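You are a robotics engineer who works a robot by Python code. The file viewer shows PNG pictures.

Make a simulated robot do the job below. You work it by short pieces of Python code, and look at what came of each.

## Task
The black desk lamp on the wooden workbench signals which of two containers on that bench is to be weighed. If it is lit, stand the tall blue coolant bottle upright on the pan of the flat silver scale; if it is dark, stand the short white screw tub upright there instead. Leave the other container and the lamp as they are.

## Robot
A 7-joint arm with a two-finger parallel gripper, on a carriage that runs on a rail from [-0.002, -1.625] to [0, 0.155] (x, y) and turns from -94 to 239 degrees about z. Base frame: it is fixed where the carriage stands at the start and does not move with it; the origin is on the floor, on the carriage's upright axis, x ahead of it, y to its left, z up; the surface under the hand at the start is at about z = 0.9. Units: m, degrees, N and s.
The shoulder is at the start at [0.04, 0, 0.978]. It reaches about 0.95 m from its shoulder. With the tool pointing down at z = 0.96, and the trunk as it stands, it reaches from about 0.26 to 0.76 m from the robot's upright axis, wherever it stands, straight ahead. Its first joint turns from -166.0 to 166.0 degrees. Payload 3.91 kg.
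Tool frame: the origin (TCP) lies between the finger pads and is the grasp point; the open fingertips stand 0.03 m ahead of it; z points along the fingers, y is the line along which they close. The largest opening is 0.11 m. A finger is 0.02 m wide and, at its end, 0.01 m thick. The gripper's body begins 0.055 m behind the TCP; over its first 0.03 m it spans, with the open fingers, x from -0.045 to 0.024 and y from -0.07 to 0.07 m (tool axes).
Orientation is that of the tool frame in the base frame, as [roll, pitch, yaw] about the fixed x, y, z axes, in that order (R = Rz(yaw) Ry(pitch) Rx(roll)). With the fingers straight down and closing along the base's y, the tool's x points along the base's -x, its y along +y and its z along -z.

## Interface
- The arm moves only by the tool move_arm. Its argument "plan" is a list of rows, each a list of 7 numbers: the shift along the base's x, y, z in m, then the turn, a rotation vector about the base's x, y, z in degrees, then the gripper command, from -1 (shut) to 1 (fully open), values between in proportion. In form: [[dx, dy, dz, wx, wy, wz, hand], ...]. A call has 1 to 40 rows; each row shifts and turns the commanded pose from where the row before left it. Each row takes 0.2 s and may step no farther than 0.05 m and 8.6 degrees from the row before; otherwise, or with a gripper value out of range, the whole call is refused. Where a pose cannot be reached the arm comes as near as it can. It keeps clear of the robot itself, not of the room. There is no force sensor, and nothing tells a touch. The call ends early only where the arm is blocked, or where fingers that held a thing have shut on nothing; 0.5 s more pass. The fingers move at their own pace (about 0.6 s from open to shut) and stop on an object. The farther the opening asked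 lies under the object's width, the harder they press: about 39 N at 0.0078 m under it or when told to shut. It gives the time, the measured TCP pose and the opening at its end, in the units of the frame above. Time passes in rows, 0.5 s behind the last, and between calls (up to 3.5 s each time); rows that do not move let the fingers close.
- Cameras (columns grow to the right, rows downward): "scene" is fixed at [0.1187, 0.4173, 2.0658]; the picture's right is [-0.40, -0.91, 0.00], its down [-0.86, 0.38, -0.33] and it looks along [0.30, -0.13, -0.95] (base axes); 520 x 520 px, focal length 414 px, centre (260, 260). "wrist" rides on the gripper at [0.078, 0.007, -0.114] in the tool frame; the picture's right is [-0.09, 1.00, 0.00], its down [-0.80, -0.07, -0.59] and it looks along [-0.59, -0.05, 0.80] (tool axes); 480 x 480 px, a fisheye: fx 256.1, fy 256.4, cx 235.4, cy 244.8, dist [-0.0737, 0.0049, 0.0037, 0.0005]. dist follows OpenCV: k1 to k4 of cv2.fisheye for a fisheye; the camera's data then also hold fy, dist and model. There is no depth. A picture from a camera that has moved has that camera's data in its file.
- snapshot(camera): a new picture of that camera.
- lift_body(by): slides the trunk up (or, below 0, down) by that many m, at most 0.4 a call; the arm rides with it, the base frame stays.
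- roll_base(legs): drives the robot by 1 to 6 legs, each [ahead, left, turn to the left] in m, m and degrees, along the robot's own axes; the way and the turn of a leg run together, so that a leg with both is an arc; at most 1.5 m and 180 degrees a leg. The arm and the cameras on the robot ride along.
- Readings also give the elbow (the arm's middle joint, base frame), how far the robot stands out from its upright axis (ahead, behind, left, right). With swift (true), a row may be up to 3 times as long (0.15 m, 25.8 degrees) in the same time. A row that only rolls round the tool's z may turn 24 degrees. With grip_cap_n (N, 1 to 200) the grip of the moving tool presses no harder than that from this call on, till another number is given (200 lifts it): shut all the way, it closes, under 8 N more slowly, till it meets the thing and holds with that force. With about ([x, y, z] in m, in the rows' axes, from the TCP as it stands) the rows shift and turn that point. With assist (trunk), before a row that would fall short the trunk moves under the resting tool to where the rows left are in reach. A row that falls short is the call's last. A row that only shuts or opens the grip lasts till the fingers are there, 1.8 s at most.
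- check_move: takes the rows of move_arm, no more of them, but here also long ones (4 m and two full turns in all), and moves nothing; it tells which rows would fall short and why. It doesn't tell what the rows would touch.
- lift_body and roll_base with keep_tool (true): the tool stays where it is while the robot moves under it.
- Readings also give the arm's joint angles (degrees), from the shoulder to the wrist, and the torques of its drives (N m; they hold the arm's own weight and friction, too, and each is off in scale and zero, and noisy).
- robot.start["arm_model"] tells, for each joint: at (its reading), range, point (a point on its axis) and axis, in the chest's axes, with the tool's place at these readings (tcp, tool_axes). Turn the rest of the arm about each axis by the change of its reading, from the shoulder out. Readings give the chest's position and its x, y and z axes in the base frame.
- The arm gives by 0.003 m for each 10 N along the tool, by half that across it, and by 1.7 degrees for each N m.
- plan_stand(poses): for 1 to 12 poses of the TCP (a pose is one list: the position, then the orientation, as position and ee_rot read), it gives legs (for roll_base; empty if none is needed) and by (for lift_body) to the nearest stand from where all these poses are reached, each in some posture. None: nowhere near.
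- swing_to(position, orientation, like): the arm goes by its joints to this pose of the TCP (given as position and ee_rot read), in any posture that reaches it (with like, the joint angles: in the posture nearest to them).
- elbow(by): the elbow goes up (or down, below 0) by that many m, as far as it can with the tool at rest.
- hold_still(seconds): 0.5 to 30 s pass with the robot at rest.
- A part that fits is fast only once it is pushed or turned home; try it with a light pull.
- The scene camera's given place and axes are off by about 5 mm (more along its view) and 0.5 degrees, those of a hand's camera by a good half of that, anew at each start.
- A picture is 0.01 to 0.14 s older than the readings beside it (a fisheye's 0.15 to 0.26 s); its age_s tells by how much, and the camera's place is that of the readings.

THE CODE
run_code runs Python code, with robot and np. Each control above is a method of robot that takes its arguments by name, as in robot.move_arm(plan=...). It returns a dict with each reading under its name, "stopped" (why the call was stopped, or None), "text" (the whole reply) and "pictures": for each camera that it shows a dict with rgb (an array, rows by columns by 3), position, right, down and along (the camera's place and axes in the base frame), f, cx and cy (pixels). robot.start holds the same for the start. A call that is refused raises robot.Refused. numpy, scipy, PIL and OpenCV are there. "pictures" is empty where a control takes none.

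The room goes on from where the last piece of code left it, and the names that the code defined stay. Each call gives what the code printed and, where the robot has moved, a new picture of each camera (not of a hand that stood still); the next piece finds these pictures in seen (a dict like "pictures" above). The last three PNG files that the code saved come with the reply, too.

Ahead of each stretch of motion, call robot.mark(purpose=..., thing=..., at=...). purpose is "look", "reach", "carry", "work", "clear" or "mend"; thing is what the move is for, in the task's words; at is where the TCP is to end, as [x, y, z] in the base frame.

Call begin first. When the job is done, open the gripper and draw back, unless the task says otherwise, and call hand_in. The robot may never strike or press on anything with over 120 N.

Request:
begin()

```text
The code runs in /workdir/runs/start0.
clock: 0.0
position: [0.4273, 0.2442, 1.1846]
ee_rot: [180.0, 0.0, 180.0]
opening: 0.1099
joint angles: [-34.8, 9.2, -3.0, 79.9, 0.5, 90.9, 31.7]
joint torques: [-0.28, -15.17, 0.55, -8.98, 0.01, 0.06, 0.02]
elbow: [0.1217, 0.0548, 1.3481]
trunk travel left (down, up): [-0.423, 0.167]
robot x, y, heading: [-0.0038, -0.0029, -0.1]
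stands out: [0.481, 0.209, 0.365, 1.835]
chest position: [0.0006, -0.0005, 0.9774]
chest axes: [[1.0, 0.0, 0.0], [0.0, 1.0, 0.0], [0.0, 0.0, 1.0]]
at 0 s; pictures: scene, wrist
```

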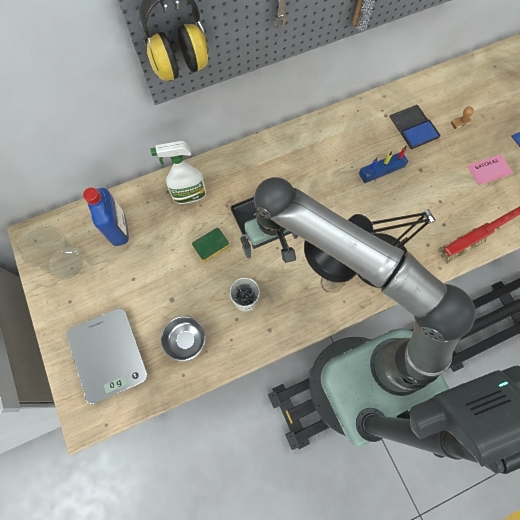

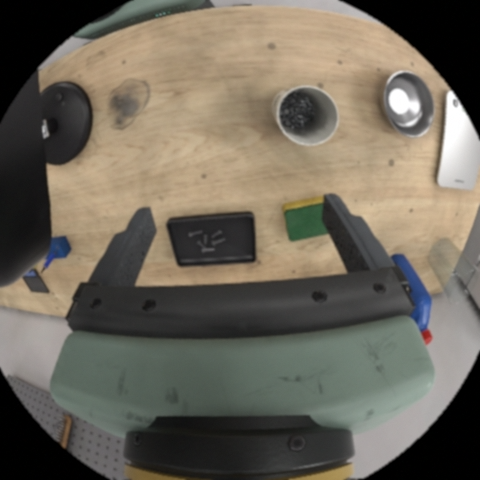

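```python
from PIL import Image
import cv2
s=robot.start
print({k:v for k,v in s.items() if k not in('pictures',)})
for k,p in s['pictures'].items():
    print(k,{a:b for a,b in p.items() if a!='rgb'})
sc=s['pictures']['scene']; wr=s['pictures']['wrist']
Image.fromarray(sc['rgb']).resize((1300,1300),Image.LANCZOS).save('sc.png')
Image.fromarray(wr['rgb']).resize((1200,1200),Image.LANCZOS).save('wr.png')
Image.fromarray(sc['rgb'][170:330,270:450]).resize((1080,960),Image.LANCZOS).save('lamp.png')
```

```text
{'stopped': None, 'text': 'clock: 0.0\nposition: [0.4273, 0.2442, 1.1846]\nee_rot: [180.0, 0.0, 180.0]\nopening: 0.1099\njoint angles: [-34.8, 9.2, -3.0, 79.9, 0.5, 90.9, 31.7]\njoint torques: [-0.28, -15.17, 0.55, -8.98, 0.01, 0.06, 0.02]\nelbow: [0.1217, 0.0548, 1.3481]\ntrunk travel left (down, up): [-0.423, 0.167]\nrobot x, y, heading: [-0.0038, -0.0029, -0.1]\nstands out: [0.481, 0.209, 0.365, 1.835]\nchest position: [0.0006, -0.0005, 0.9774]\nchest axes: [[1.0, 0.0, 0.0], [0.0, 1.0, 0.0], [0.0, 0.0, 1.0]]', 'clock': 0.0, 'position': [0.4273, 0.2442, 1.1846], 'ee_rot': [180.0, 0.0, 180.0], 'opening': 0.1099, 'joint angles': [-34.8, 9.2, -3.0, 79.9, 0.5, 90.9, 31.7], 'joint torques': [-0.28, -15.17, 0.55, -8.98, 0.01, 0.06, 0.02], 'elbow': [0.1217, 0.0548, 1.3481], 'trunk travel left (down, up)': [-0.423, 0.167], 'robot x, y, heading': [-0.0038, -0.0029, -0.1], 'stands out': [0.481, 0.209, 0.365, 1.835], 'chest position': [0.0006, -0.0005, 0.9774], 'chest axes': [[1.0, 0.0, 0.0], [0.0, 1.0, 0.0], [0.0, 0.0, 1.0]], 'arm_model': {'at': [-34.76, 9.22, -3.04, 79.92, 0.51, 90.87, 31.73], 'range': [[-164.0, 164.0], [-84.0, 118.0], [-147.0, 147.0], [2.0, 147.0], [-164.0, 164.0], [-115.0, 115.0], [-172.0, 172.0]], 'point': [[0.04, 0.0, -0.16], [0.04, 0.0, 0.0], [0.055, 0.0104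, 0.1125], [0.1218, 0.0543, 0.369], [0.2191, 0.1149, 0.4086], [0.4272, 0.2438, 0.4123], [0.4272, 0.2438, 0.3423]], 'axis': [[0.0, 0.0, -1.0], [-0.5701, 0.8216, 0.0], [0.1317, 0.0914, 0.9871], [-0.5263, 0.8503, -0.0085], [0.8501, 0.5264, 0.0153], [-0.5264, 0.8502, 0.0004], [-0.0001, 0.0004, -1.0]], 'slides': [False, False, False, False, False, False, False], 'tcp': [0.4271, 0.2438, 0.2073], 'tool_axes': [[-1.0, -0.0006, 0.0001], [-0.0006, 1.0, 0.0004], [-0.0001, 0.0004, -1.0]]}}
scene {'position': array([0.1187, 0.4173, 2.0658]), 'right': array([-0.4046, -0.9145,  0.    ]), 'down': array([-0.8643,  0.3824, -0.3266]), 'along': array([ 0.2987, -0.1321, -0.9451]), 'f': 414.1, 'cx': 260.0, 'cy': 260.0, 'age_s': 0.028}
wrist {'position': array([0.3485, 0.2511, 1.2986]), 'right': array([ 8.880e-02,  9.961e-01, -6.000e-04]), 'down': array([ 0.8014, -0.0711,  0.5939]), 'along': array([ 0.5915, -0.0533, -0.8046]), 'f': 256.1, 'cx': 235.4, 'cy': 244.8, 'fy': 256.4, 'dist': array([-0.0737,  0.0049,  0.0037,  0.0005]), 'model': 'fisheye', 'age_s': 0.208}
at 0 s; pictures: sc.png, wr.png, lamp.png
```

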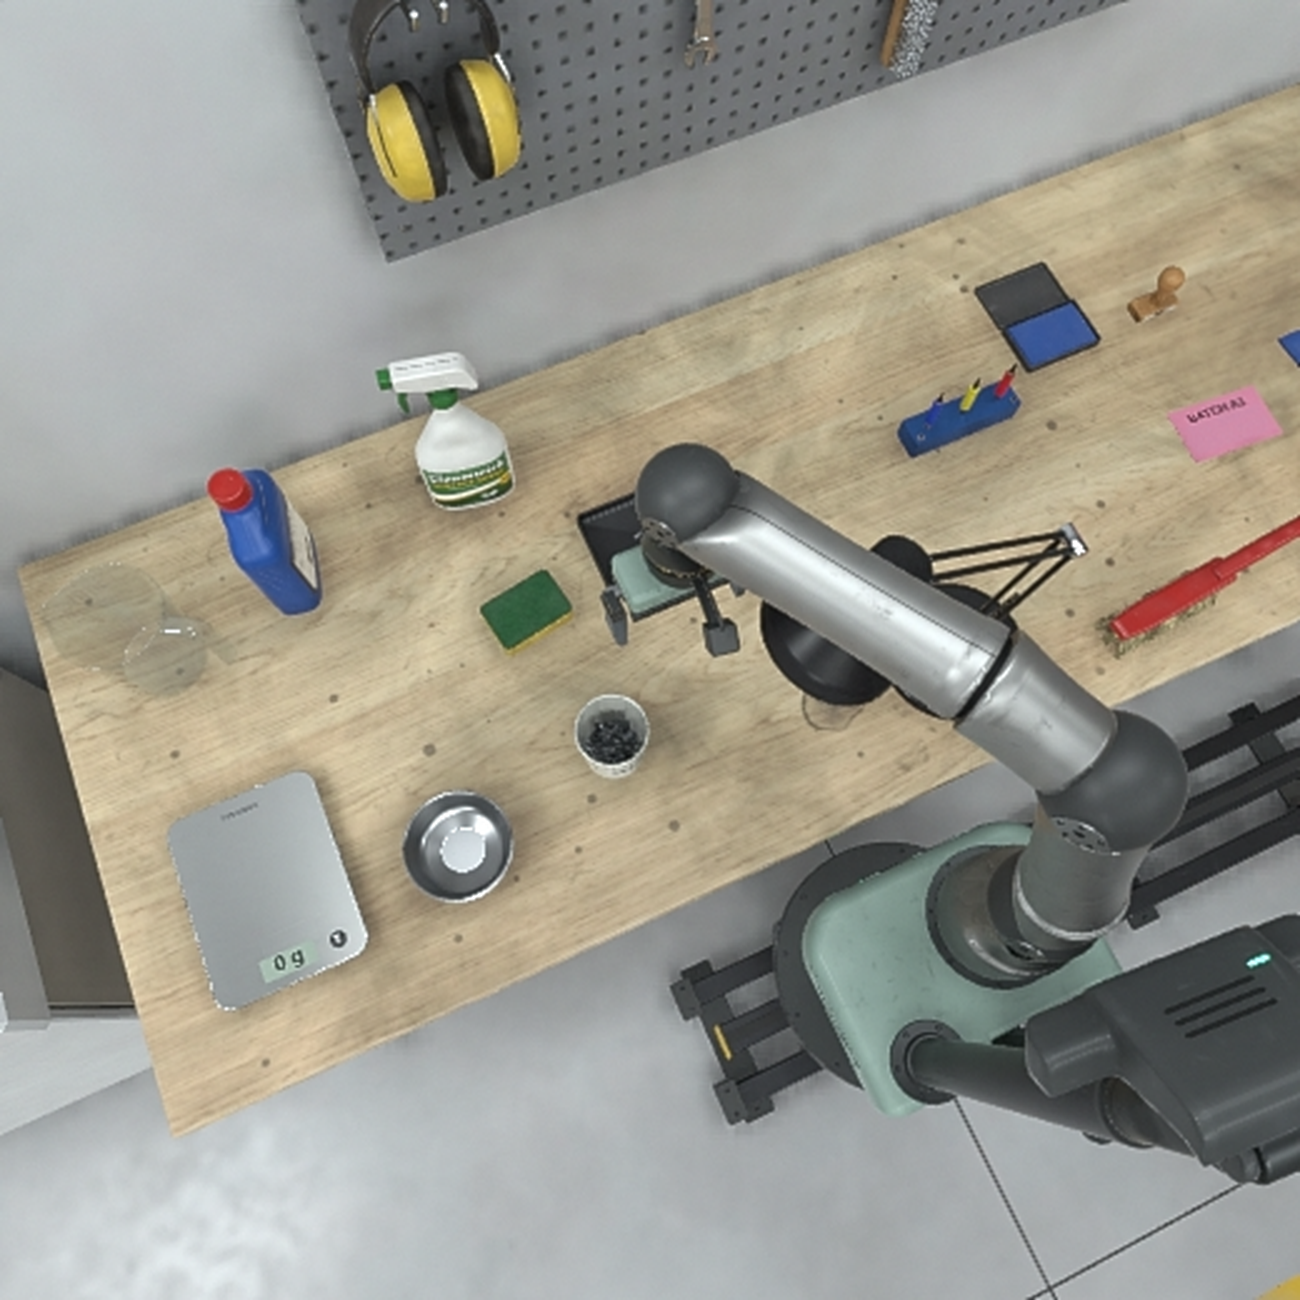

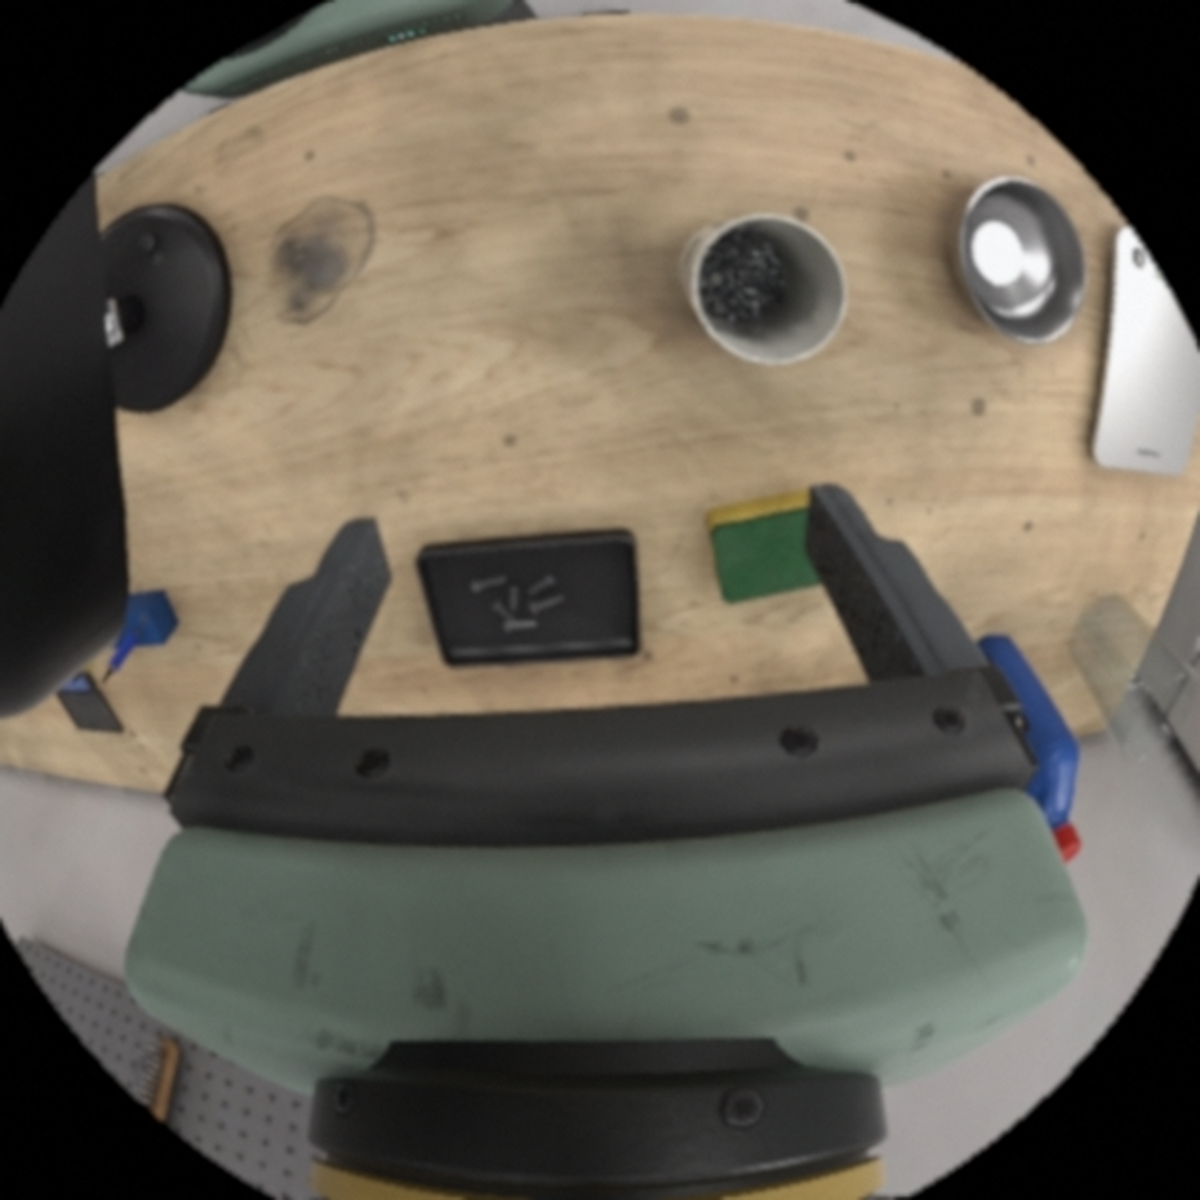

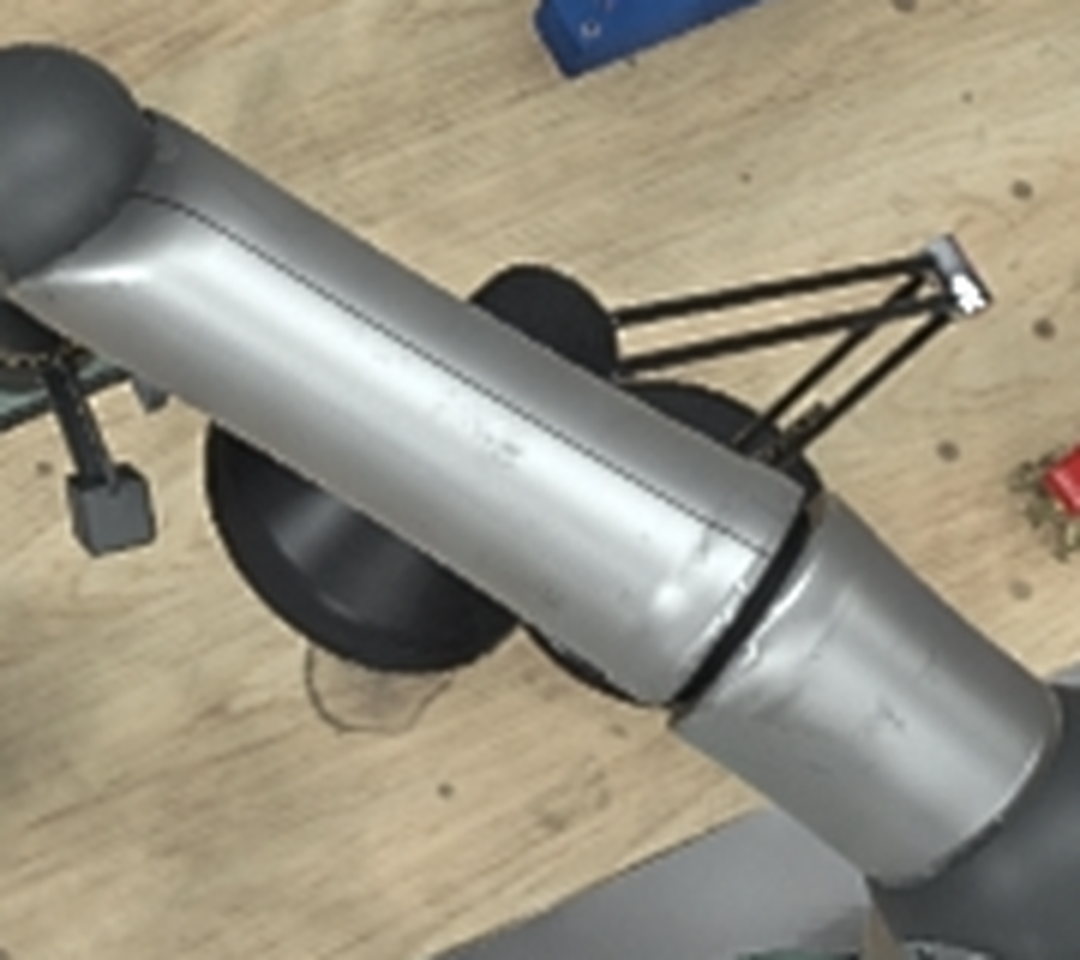

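```python
def ray(p,u,v):
    if p.get('model')=='fisheye':
        K=np.array([[p['f'],0,p['cx']],[0,p['fy'],p['cy']],[0,0,1.]])
        xd=(u-p['cx'])/p['f']; yd=(v-p['cy'])/p['fy']; rd=np.hypot(xd,yd); th=rd; k=p['dist']
        for _ in range(30):
            g=th*(1+k[0]*th**2+k[1]*th**4+k[2]*th**6+k[3]*th**8)-rd
            th-=g/(1+3*k[0]*th**2+5*k[1]*th**4+7*k[2]*th**6+9*k[3]*th**8)
        c=np.array([np.sin(th)*xd/max(rd,1e-9),np.sin(th)*yd/max(rd,1e-9),np.cos(th)])
    else:
        c=np.array([(u-p['cx'])/p['f'],(v-p['cy'])/p['f'],1.])
    d=c[0]*np.array(p['right'])+c[1]*np.array(p['down'])+c[2]*np.array(p['along'])
    return np.array(p['position']),d/np.linalg.norm(d)
def proj(p,X):
    X=np.atleast_2d(X)-np.array(p['position'])
    x=X@np.array(p['right']);y=X@np.array(p['down']);z=X@np.array(p['along'])
    if p.get('model')=='fisheye':
        r=np.hypot(x,y);th=np.arctan2(r,z);k=p['dist']
        td=th*(1+k[0]*th**2+k[1]*th**4+k[2]*th**6+k[3]*th**8)
        return np.stack([p['cx']+p['f']*td*x/r,p['cy']+p['fy']*td*y/r],-1)
    return np.stack([p['cx']+p['f']*x/z,p['cy']+p['f']*y/z],-1)
def onz(p,u,v,z):
    o,d=ray(p,u,v);return o+d*(z-o[2])/d[2]
def tri(*obs):
    A=np.zeros((3,3));b=np.zeros(3);R=[]
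    for p,u,v in obs:
        o,d=ray(p,u,v);M=np.eye(3)-np.outer(d,d);A+=M;b+=M@o;R.append((o,M))
    X=np.linalg.solve(A,b)
    return X.round(4),[round(float(np.linalg.norm(M@(X-o))),4) for o,M in R]
def crop(p,x0,y0,x1,y1,k,name,gain=1):
    im=np.clip(p['rgb'][y0:y1,x0:x1].astype(float)*gain,0,255).astype(np.uint8)
    Image.fromarray(im).resize(((x1-x0)*k,(y1-y0)*k),Image.BICUBIC).save(name)
f=lambda a:(a+.5)/2.5-.5
def T(a,b): return tri((sc,f(a[0]),f(a[1])),(wr,f(b[0]),f(b[1])))
print('knot1',T((674,826),(679,115)))
print('knot2',T((429,750),(978,407)))
print('knot3',T((592,799),(801,213)))
print('knot4',T((333,698),(1028,526)))
print('tub rim c',T((612,732),(768,288)))
print('bowl rim c',T((458,846),(1022,260)))
print('scale corner',T((308,768),(1095,465)))
print('cap',T((229,486),(1068,843)))
for n,a in dict(s1=(308,768),s2=(163,826),s3=(222,1014),s4=(373,951)).items(): print(n,onz(sc,f(a[0]),f(a[1]),0.92))
crop(sc,220,268,270,318,20,'a.png');crop(wr,260,70,350,160,12,'b.png');crop(sc,55,295,165,415,9,'c.png')
```

```text
knot1 (array([0.2826, 0.3126, 0.9066]), [0.0036, 0.0036])
knot2 (array([0.481 , 0.5381, 0.8914]), [0.0015, 0.0015])
knot3 (array([0.3486, 0.3857, 0.8985]), [0.0034, 0.0034])
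knot4 (array([0.5867, 0.6203, 0.8928]), [0.0005, 0.0005])
tub rim c (array([0.3925, 0.3401, 0.9744]), [0.0029, 0.0029])
bowl rim c (array([0.354 , 0.5407, 0.9335]), [0.0021, 0.0021])
scale corner (array([0.5102, 0.6673, 0.9186]), [0.0005, 0.0005])
cap (array([0.7541, 0.6096, 1.1176]), [0.0029, 0.0029])
s1 [0.50927018 0.66695172 0.92      ]
s2 [0.511572  0.8336292 0.92     ]
s3 [0.29494265 0.82906039 0.92      ]
s4 [0.29123981 0.66430588 0.92      ]
at 0 s; pictures: a.png, b.png, c.png
```

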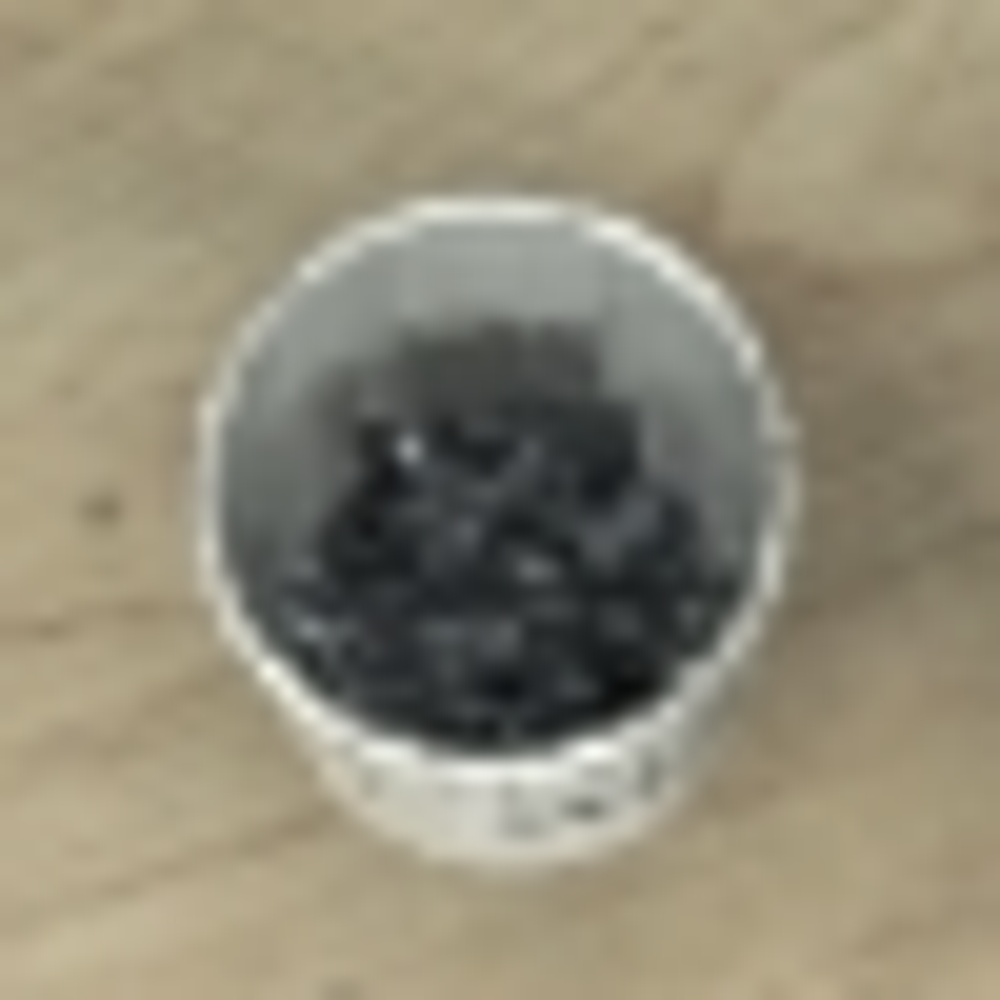

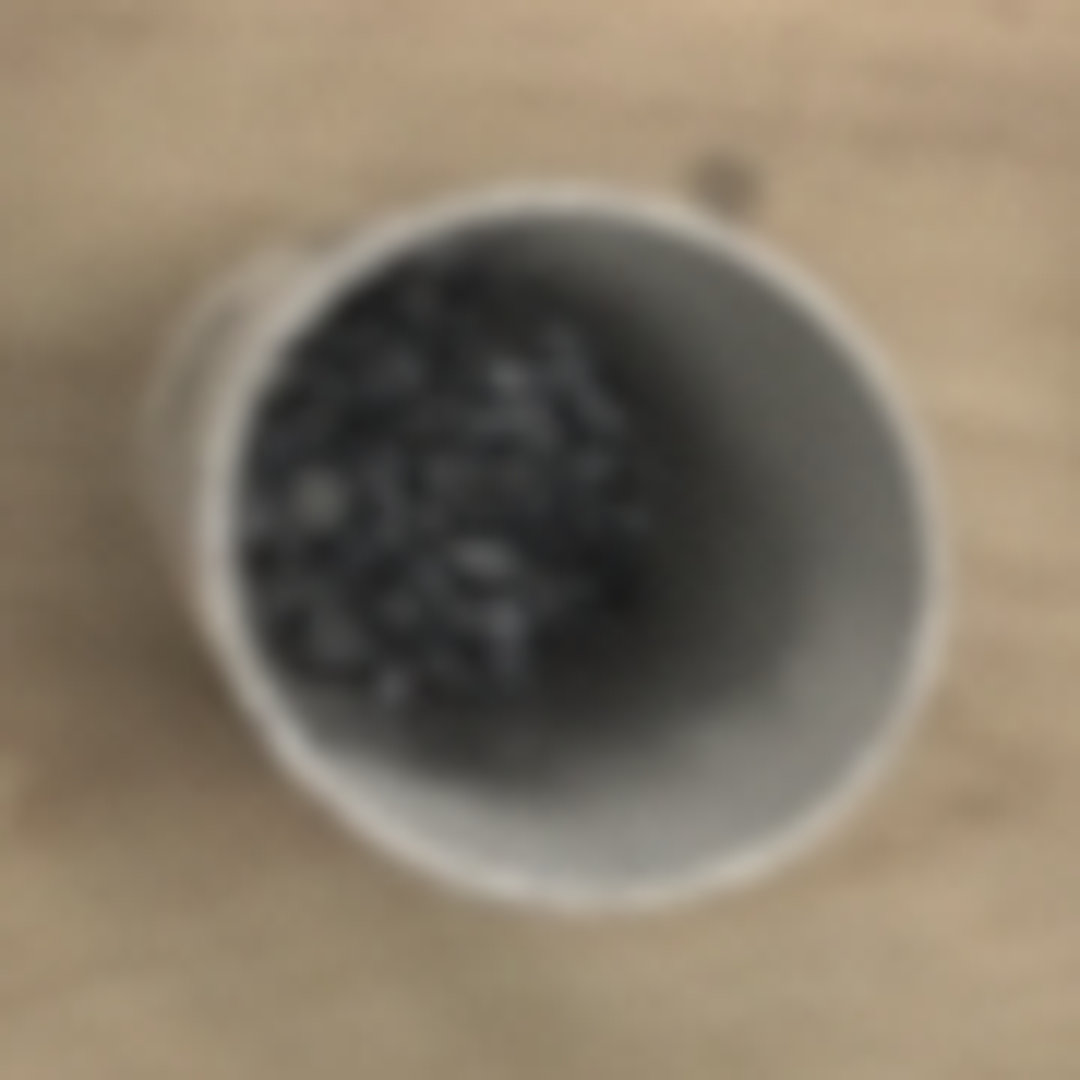

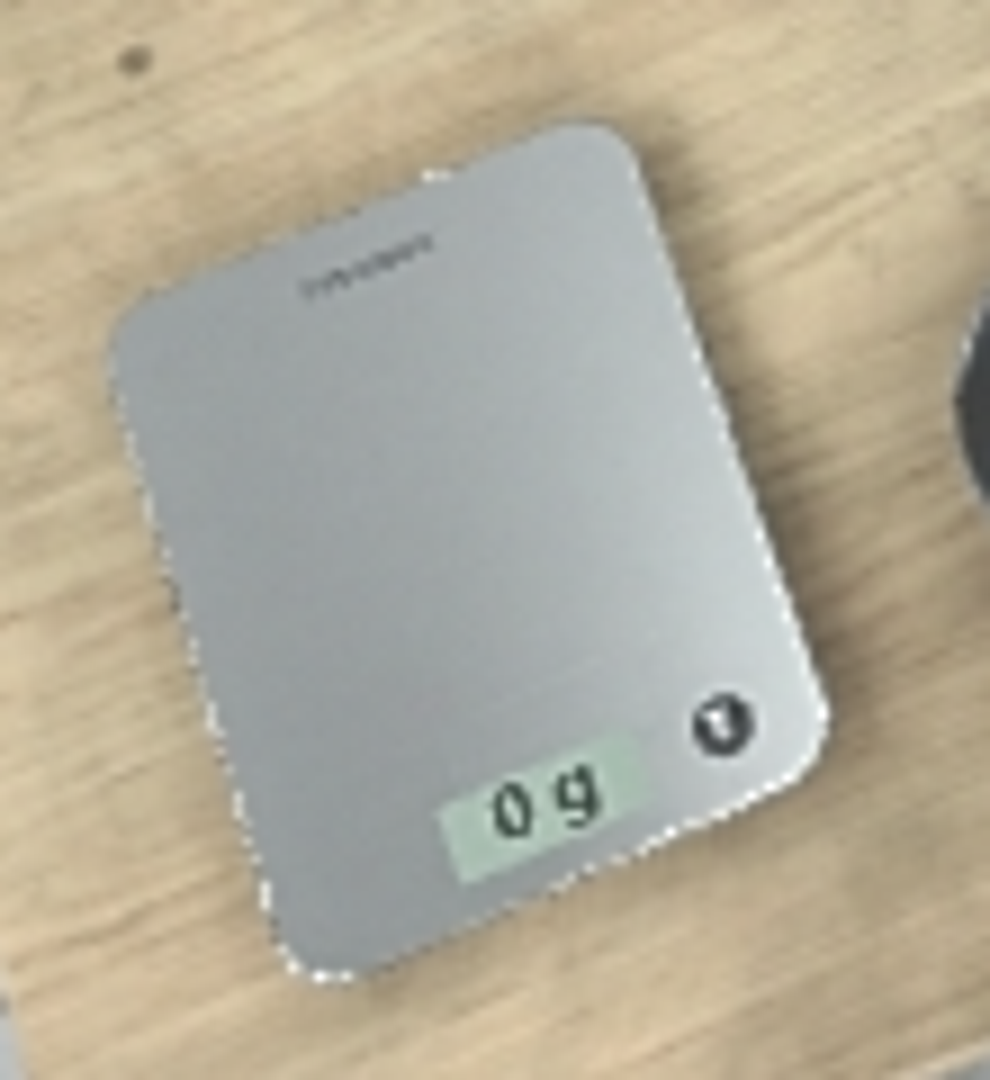

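```python
print(robot.plan_stand(poses=[[0.392,0.34,0.955,180,0,180],[0.392,0.34,1.06,180,0,180],[0.415,0.748,1.05,180,0,180],[0.415,0.748,0.975,180,0,180]]))
for z in (1.1,1.15,1.2,1.25):
    c=onz(sc,333,253,z);e=onz(sc,304.5,250,z);r=np.linalg.norm(c-e)
    a=np.linspace(0,2*np.pi,73);P=c+r*np.stack([np.cos(a),np.sin(a),0*a],1)
    uv=proj(wr,P);print(z,c.round(3),round(r,3),uv[uv[:,0].argmax()].round())
print('lamp base',onz(wr,52,125,0.92))
for z in (1.25,1.3,1.35):print('top',onz(sc,359,227,z))
crop(wr,0,0,280,260,4,'a.png')
```

```text
{'stopped': None, 'text': 'legs: [[0.0002, 0.1591, 0.0], [0.0, 0.0, 60.0]]\nby: 0.1', 'legs': [[0.0002, 0.1591, 0.0], [0.0, 0.0, 60.0]], 'by': 0.1, 'pictures': {}}
1.1 [0.367 0.109 1.1  ] 0.071 [150. 136.]
1.15 [0.355 0.125 1.15 ] 0.067 [140. 130.]
1.2 [0.342 0.141 1.2  ] 0.064 [121. 118.]
1.25 [0.329 0.157 1.25 ] 0.06 [70. 88.]
lamp base [ 0.32976168 -0.08032201  0.92      ]
top [0.3591138  0.07892896 1.25      ]
top [0.34437895 0.09966757 1.3       ]
top [0.3296441  0.12040617 1.35      ]
at 0 s; pictures: scene, wrist, a.png
```

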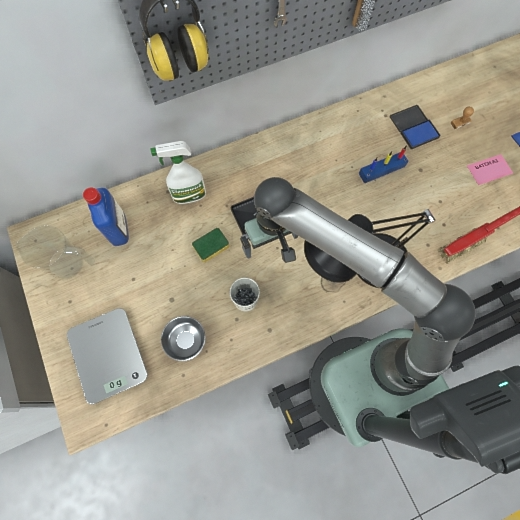

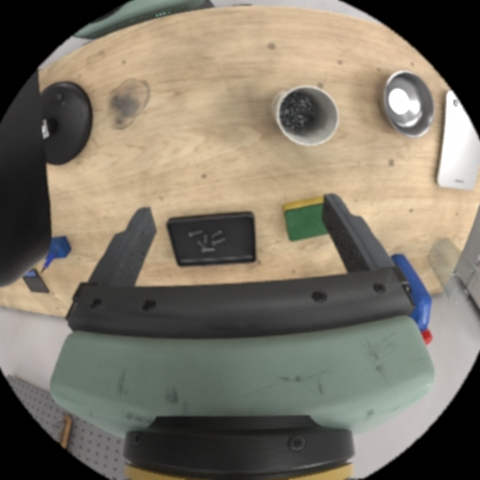

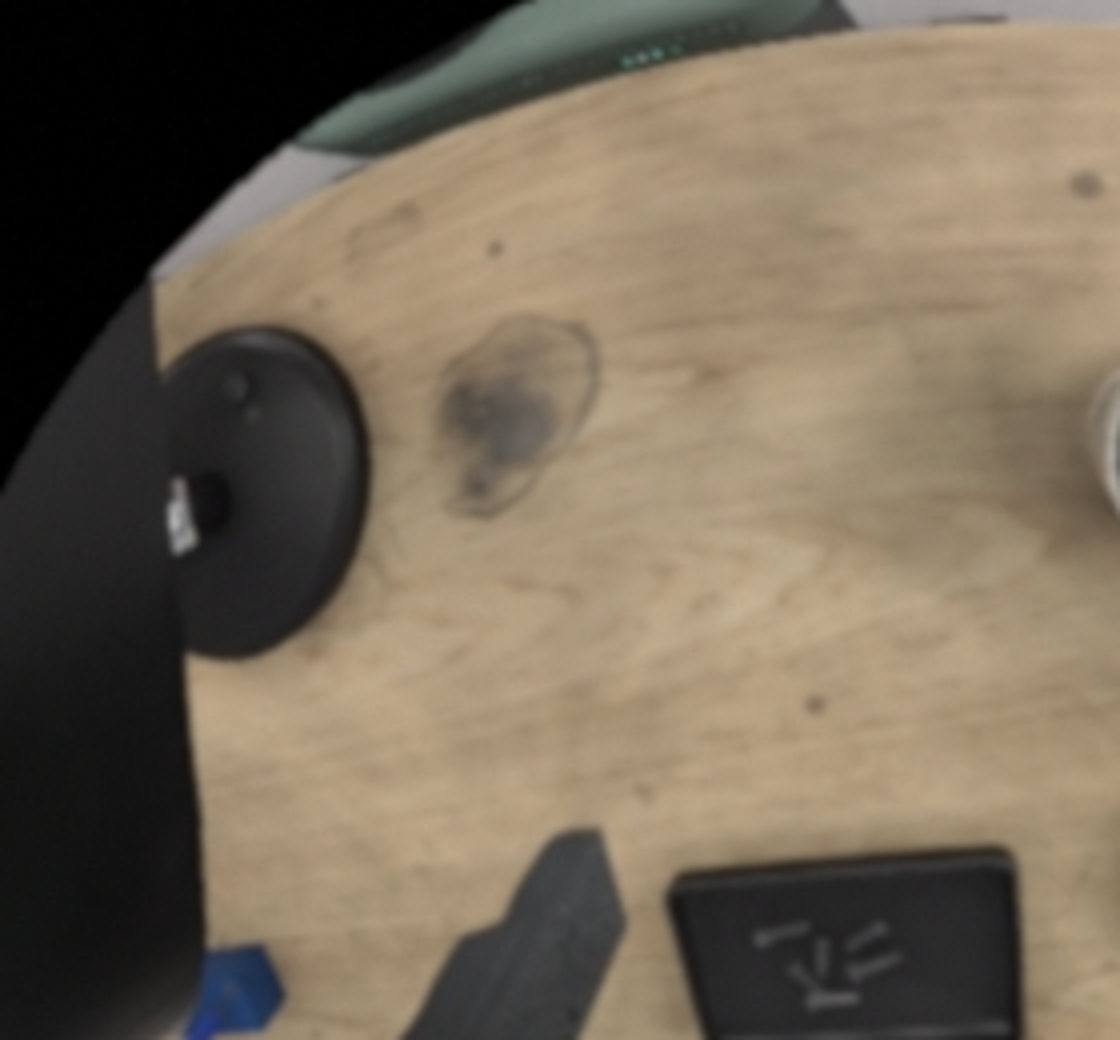

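```python
robot.mark(purpose="reach",thing="short white screw tub",at=[0.392,0.340,0.955])
r=robot.roll_base(legs=[[0.0,0.157,0.0]])
print(r['text'])
sc1=robot.snapshot(camera='scene')['pictures']['scene']; wr1=robot.snapshot(camera='wrist')['pictures']['wrist']
crop(sc1,230,170,450,350,5,'a.png');crop(wr1,0,0,480,480,2,'b.png')
```

```text
clock: 1.6
position: [0.4307, 0.3963, 1.1848]
ee_rot: [-179.9, 0.1, 179.5]
opening: 0.1099
joint angles: [-34.8, 9.2, -3.0, 79.9, 0.5, 90.9, 31.7]
joint torques: [-0.22, -15.16, 0.8, -9.04, 0.13, -0.01, 0.03]
elbow: [0.1241, 0.2101, 1.3469]
trunk travel left (down, up): [-0.423, 0.167]
robot x, y, heading: [-0.0005, 0.1559, -0.7]
stands out: [0.481, 0.209, 0.314, 1.993]
chest position: [0.0008, 0.157, 0.978]
chest axes: [[0.9999, -0.0108, 0.0], [0.0108, 0.9999, 0.0], [0.0, 0.0, 1.0]]
at 2 s; pictures: scene, wrist, a.png, b.png
```

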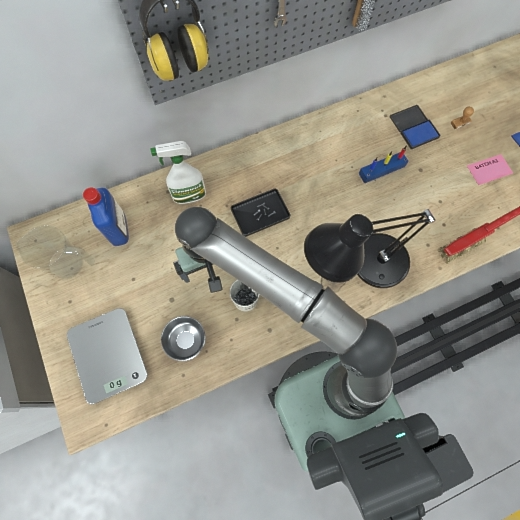

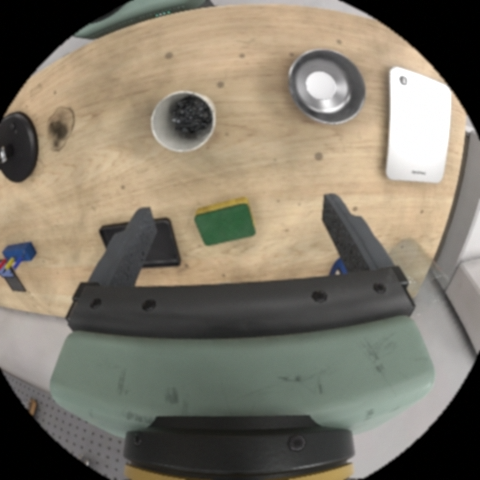

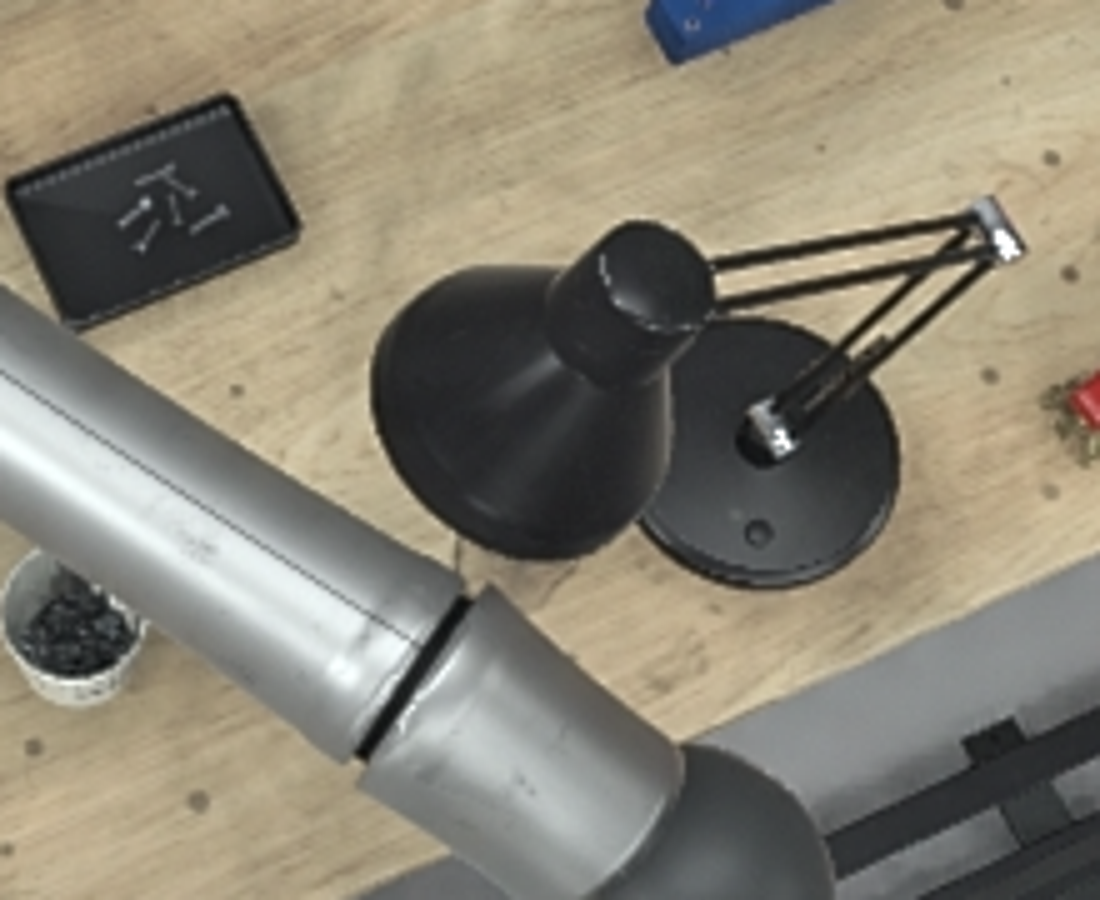

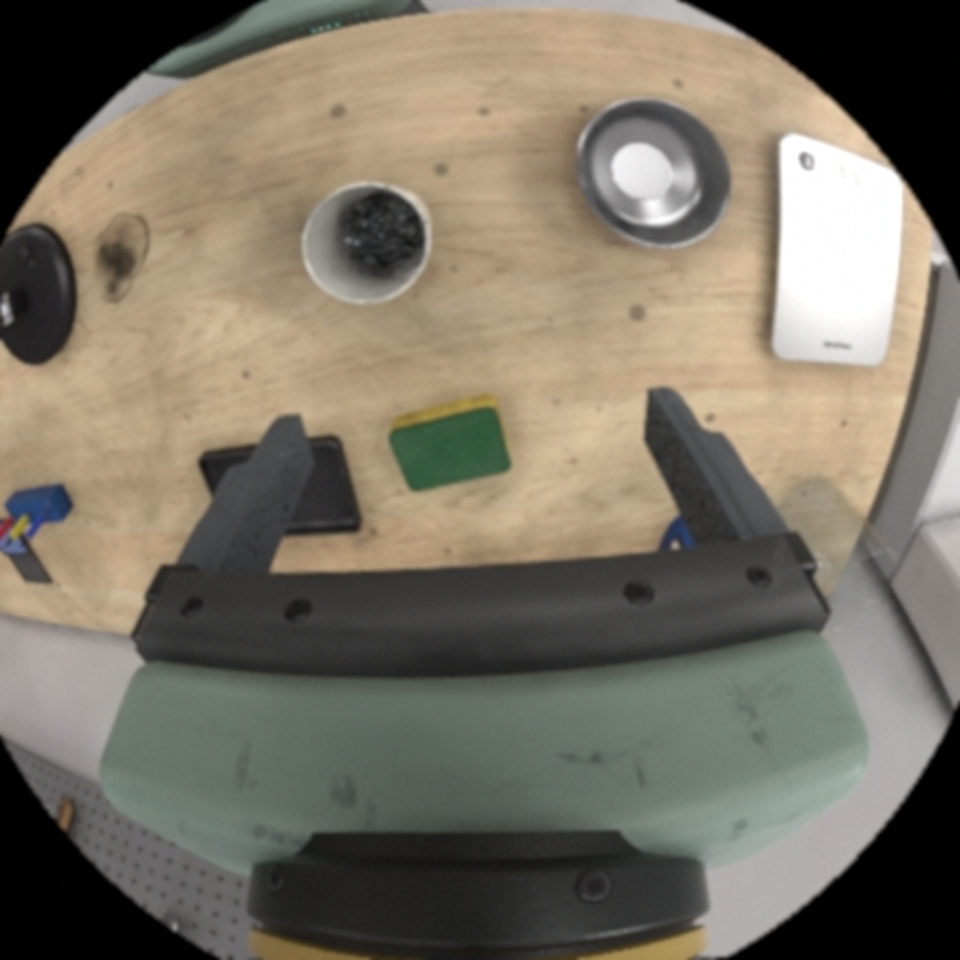

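```python
from scipy.optimize import least_squares
from scipy.ndimage import map_coordinates
print({a:b for a,b in wr1.items() if a!='rgb'})
def rimpts(p,c,r0,r1,n=48):
    g=p['rgb'].astype(float)[...,2]
    out=[]
    for a in np.linspace(0,2*np.pi,n,endpoint=False):
        rr=np.arange(r0,r1,0.1);u=c[0]+rr*np.cos(a);v=c[1]+rr*np.sin(a)
        val=map_coordinates(g,[v,u],order=3);i=val.argmax();out.append((u[i],v[i]))
    return np.array(out)
R0=rimpts(wr,(307,115),25,35);R1=rimpts(wr1,(183.5,121),26,35);RS=rimpts(sc,(244.3,292),12,16)
def fit(sets):
    def res(q):
        return np.concatenate([[np.linalg.norm(onz(p,u,v,q[2])[:2]-q[:2])-q[3] for u,v in R] for p,R in sets])
    o=least_squares(res,[0.39,0.34,0.975,0.04],loss='soft_l1',f_scale=0.001);return o.x.round(4),np.std(o.fun).round(4)
print(fit([(wr,R0),(wr1,R1)]));print(fit([(wr1,R1),(sc,RS)]));print(fit([(wr,R0),(sc,RS)]))
def dark(p,u,v,w=4):
    g=p['rgb'].astype(float).mean(2);u0,v0=int(round(u)),int(round(v));q=g[v0-w:v0+w+1,u0-w:u0+w+1];m=np.clip(np.median(q)-q-5,0,None)
    yy,xx=np.mgrid[-w:w+1,-w:w+1];return (u0+(m*xx).sum()/m.sum(),v0+(m*yy).sum()/m.sum())
K=[((674,826),(679,115),(338,110)),((429,750),(978,407),(637,313)),((592,799),(801,213),(440,169)),((333,698),(1028,526),(710,417)),((458,938),(850,155),(484,111))]
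for a,b,c in K:
    A=dark(sc,f(a[0]),f(a[1]));B=dark(wr,f(b[0]),f(b[1]),6);C=dark(wr1,c[0]/2,c[1]/2,6)
    print(tri((wr,*B),(wr1,*C)),onz(sc,*A,.9).round(4),onz(wr,*B,.9).round(4),onz(wr1,*C,.9).round(4))
crop(wr1,370,55,470,195,8,'a.png');crop(wr1,140,80,230,165,10,'b.png');crop(sc1,350,228,415,295,14,'c.png',1.5)
```

```text
{'position': array([0.3515, 0.4043, 1.2986]), 'right': array([ 9.730e-02,  9.953e-01, -7.000e-04]), 'down': array([ 0.8004, -0.0778,  0.5944]), 'along': array([ 0.5915, -0.0584, -0.8042]), 'f': 256.1, 'cx': 235.4, 'cy': 244.8, 'fy': 256.4, 'dist': array([-0.0737,  0.0049,  0.0037,  0.0005]), 'model': 'fisheye', 'age_s': 0.207}
(array([0.3871, 0.3365, 0.9922, 0.0388]), np.float64(0.0004))
(array([0.3851, 0.3435, 1.0187, 0.0367]), np.float64(0.0017))
(array([0.3913, 0.3402, 0.9839, 0.0398]), np.float64(0.0026))
(array([0.2805, 0.3097, 0.9038]), [0.0003, 0.0003]) [0.2868 0.3146 0.9   ] [0.2801 0.3102 0.9   ] [0.2796 0.3088 0.9   ]
(array([0.475 , 0.5295, 0.9026]), [0.0006, 0.0006]) [0.4804 0.5367 0.9   ] [0.4764 0.5314 0.9   ] [0.4752 0.5303 0.9   ]
(array([0.348 , 0.3811, 0.8961]), [0.0027, 0.0027]) [0.3517 0.3876 0.9   ] [0.3506 0.3797 0.9   ] [0.3454 0.3815 0.9   ]
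(array([0.5744, 0.5994, 0.916 ]), [0.0014, 0.0014]) [0.5842 0.6188 0.9   ] [0.5822 0.6133 0.9   ] [0.5854 0.6079 0.9   ]
(array([0.2992, 0.4183, 0.9045]), [0.0004, 0.0004]) [0.2695 0.5799 0.9   ] [0.299  0.4202 0.9   ] [0.2982 0.4185 0.9   ]
at 2 s; pictures: a.png, b.png, c.png
```

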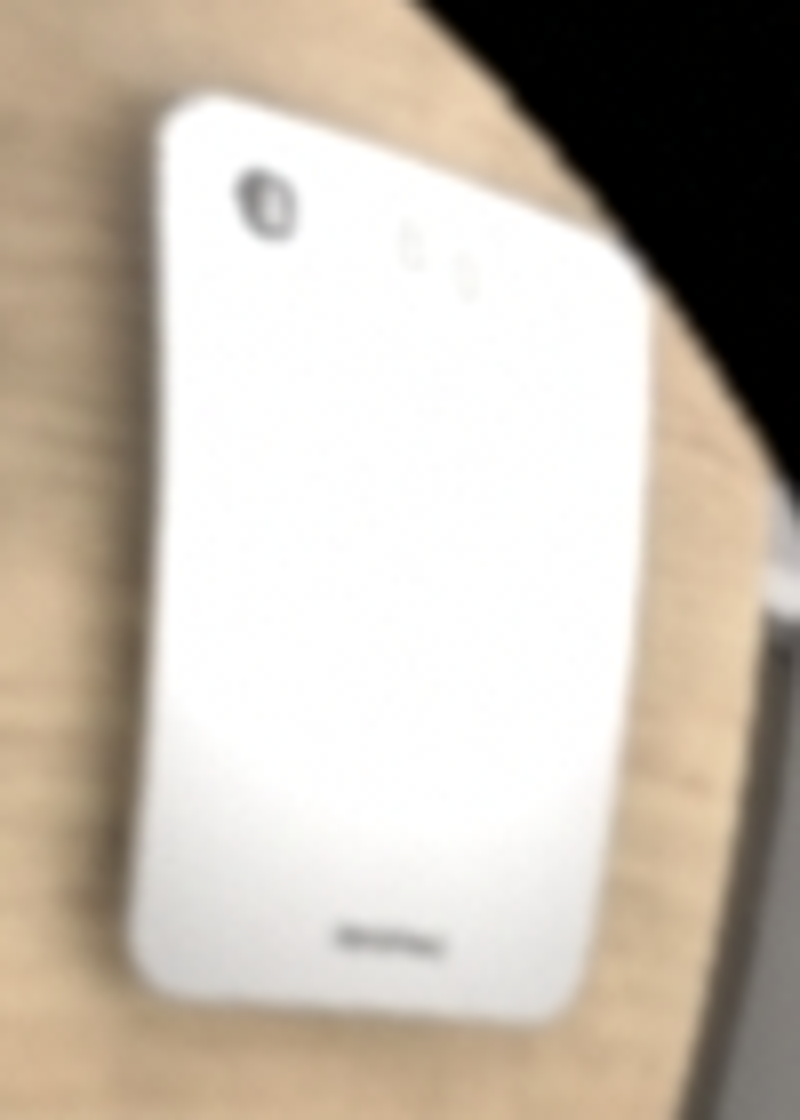

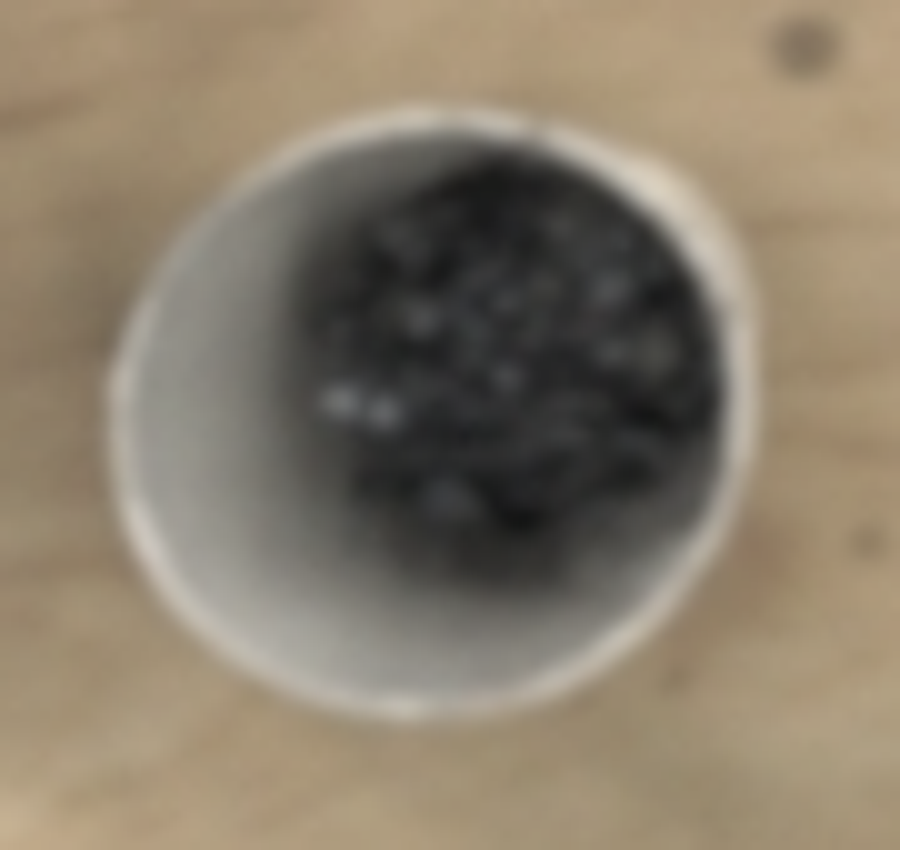

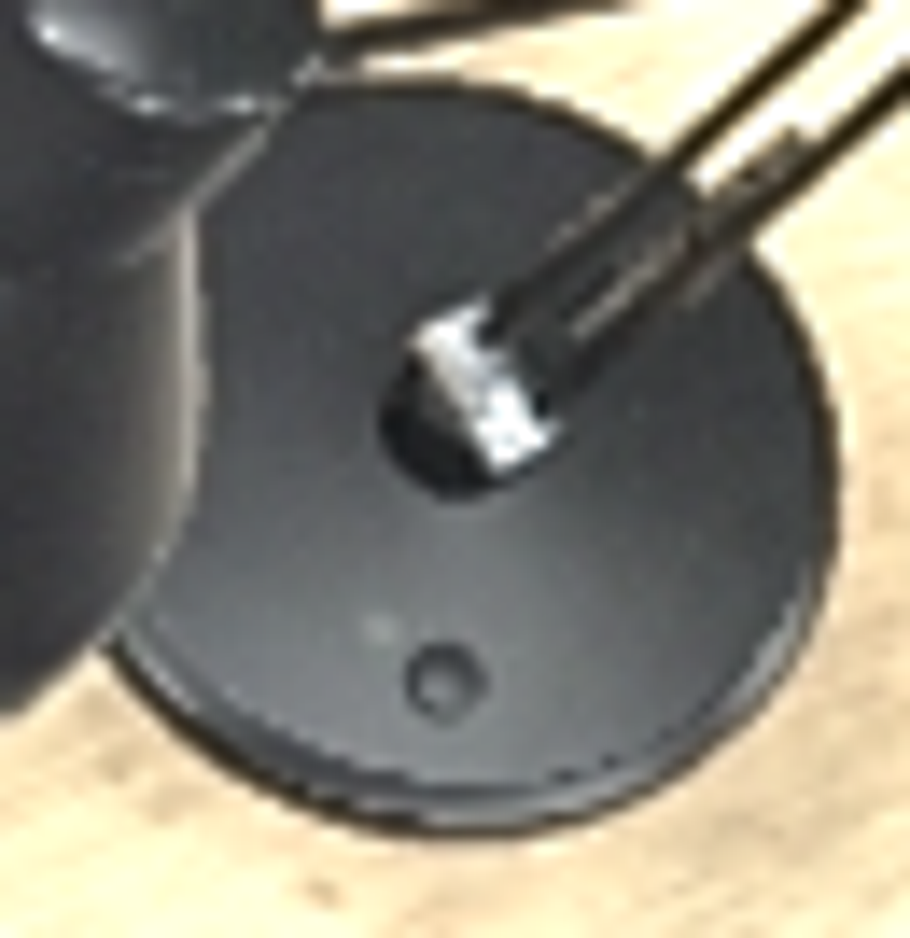

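```python
from scipy.spatial.transform import Rotation as Ro
def bez(P,n,hand,rot=(0,0,0),ease=True):
    P=np.array(P,float);t=np.linspace(0,1,400)
    from math import comb
    m=len(P)-1;C=sum(comb(m,i)*((1-t)**(m-i)*t**i)[:,None]*P[i] for i in range(m+1))
    L=np.r_[0,np.cumsum(np.linalg.norm(np.diff(C,axis=0),axis=1))]
    s=np.linspace(0,1,n+1)
    if ease:s=0.25*s+0.75*(1-np.cos(np.pi*s))/2
    Q=np.stack([np.interp(s*L[-1],L,C[:,k]) for k in range(3)],1)
    return [[*map(float,d),*map(float,np.array(rot)*ds),float(hand)] for d,ds in zip(np.diff(Q,axis=0),np.diff(s))]
p0=np.array(r['position']);pre=np.array([0.387,0.3365,1.05])
plan=bez([p0,[0.389,0.339,1.13],pre],7,1)
c=robot.check_move(plan=plan);print(c['text'])
robot.mark(purpose="reach",thing="short white screw tub",at=[0.387,0.3365,0.968])
r=robot.move_arm(plan=plan);print(r['text'])
wr2=robot.snapshot(camera='wrist')['pictures']['wrist'];sc2=robot.snapshot(camera='scene')['pictures']['scene']
crop(wr2,0,0,480,480,2,'b.png');crop(sc2,190,180,420,380,4,'a.png')
```

```text
every row is in reach
clock: 3.3
position: [0.3861, 0.3373, 1.0524]
ee_rot: [-179.9, 0.1, 179.5]
opening: 0.1099
joint angles: [-32.1, 0.6, -4.0, 111.4, 0.1, 67.9, 28.0]
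joint torques: [-0.41, -11.98, 0.65, -8.97, 0.0, 0.12, 0.11]
elbow: [0.0752, 0.1758, 1.3549]
joints allow a turn about the tool's z of: [140.0, -200.0]
trunk travel left (down, up): [-0.423, 0.167]
robot x, y, heading: [0.0035, 0.1603, -0.6]
stands out: [0.437, 0.209, 0.254, 1.994]
chest position: [0.0013, 0.1581, 0.9782]
chest axes: [[0.9999, -0.0108, -0.0001], [0.0108, 0.9999, -0.0001], [0.0001, 0.0001, 1.0]]
at 3 s; pictures: scene, wrist, b.png, a.png
```

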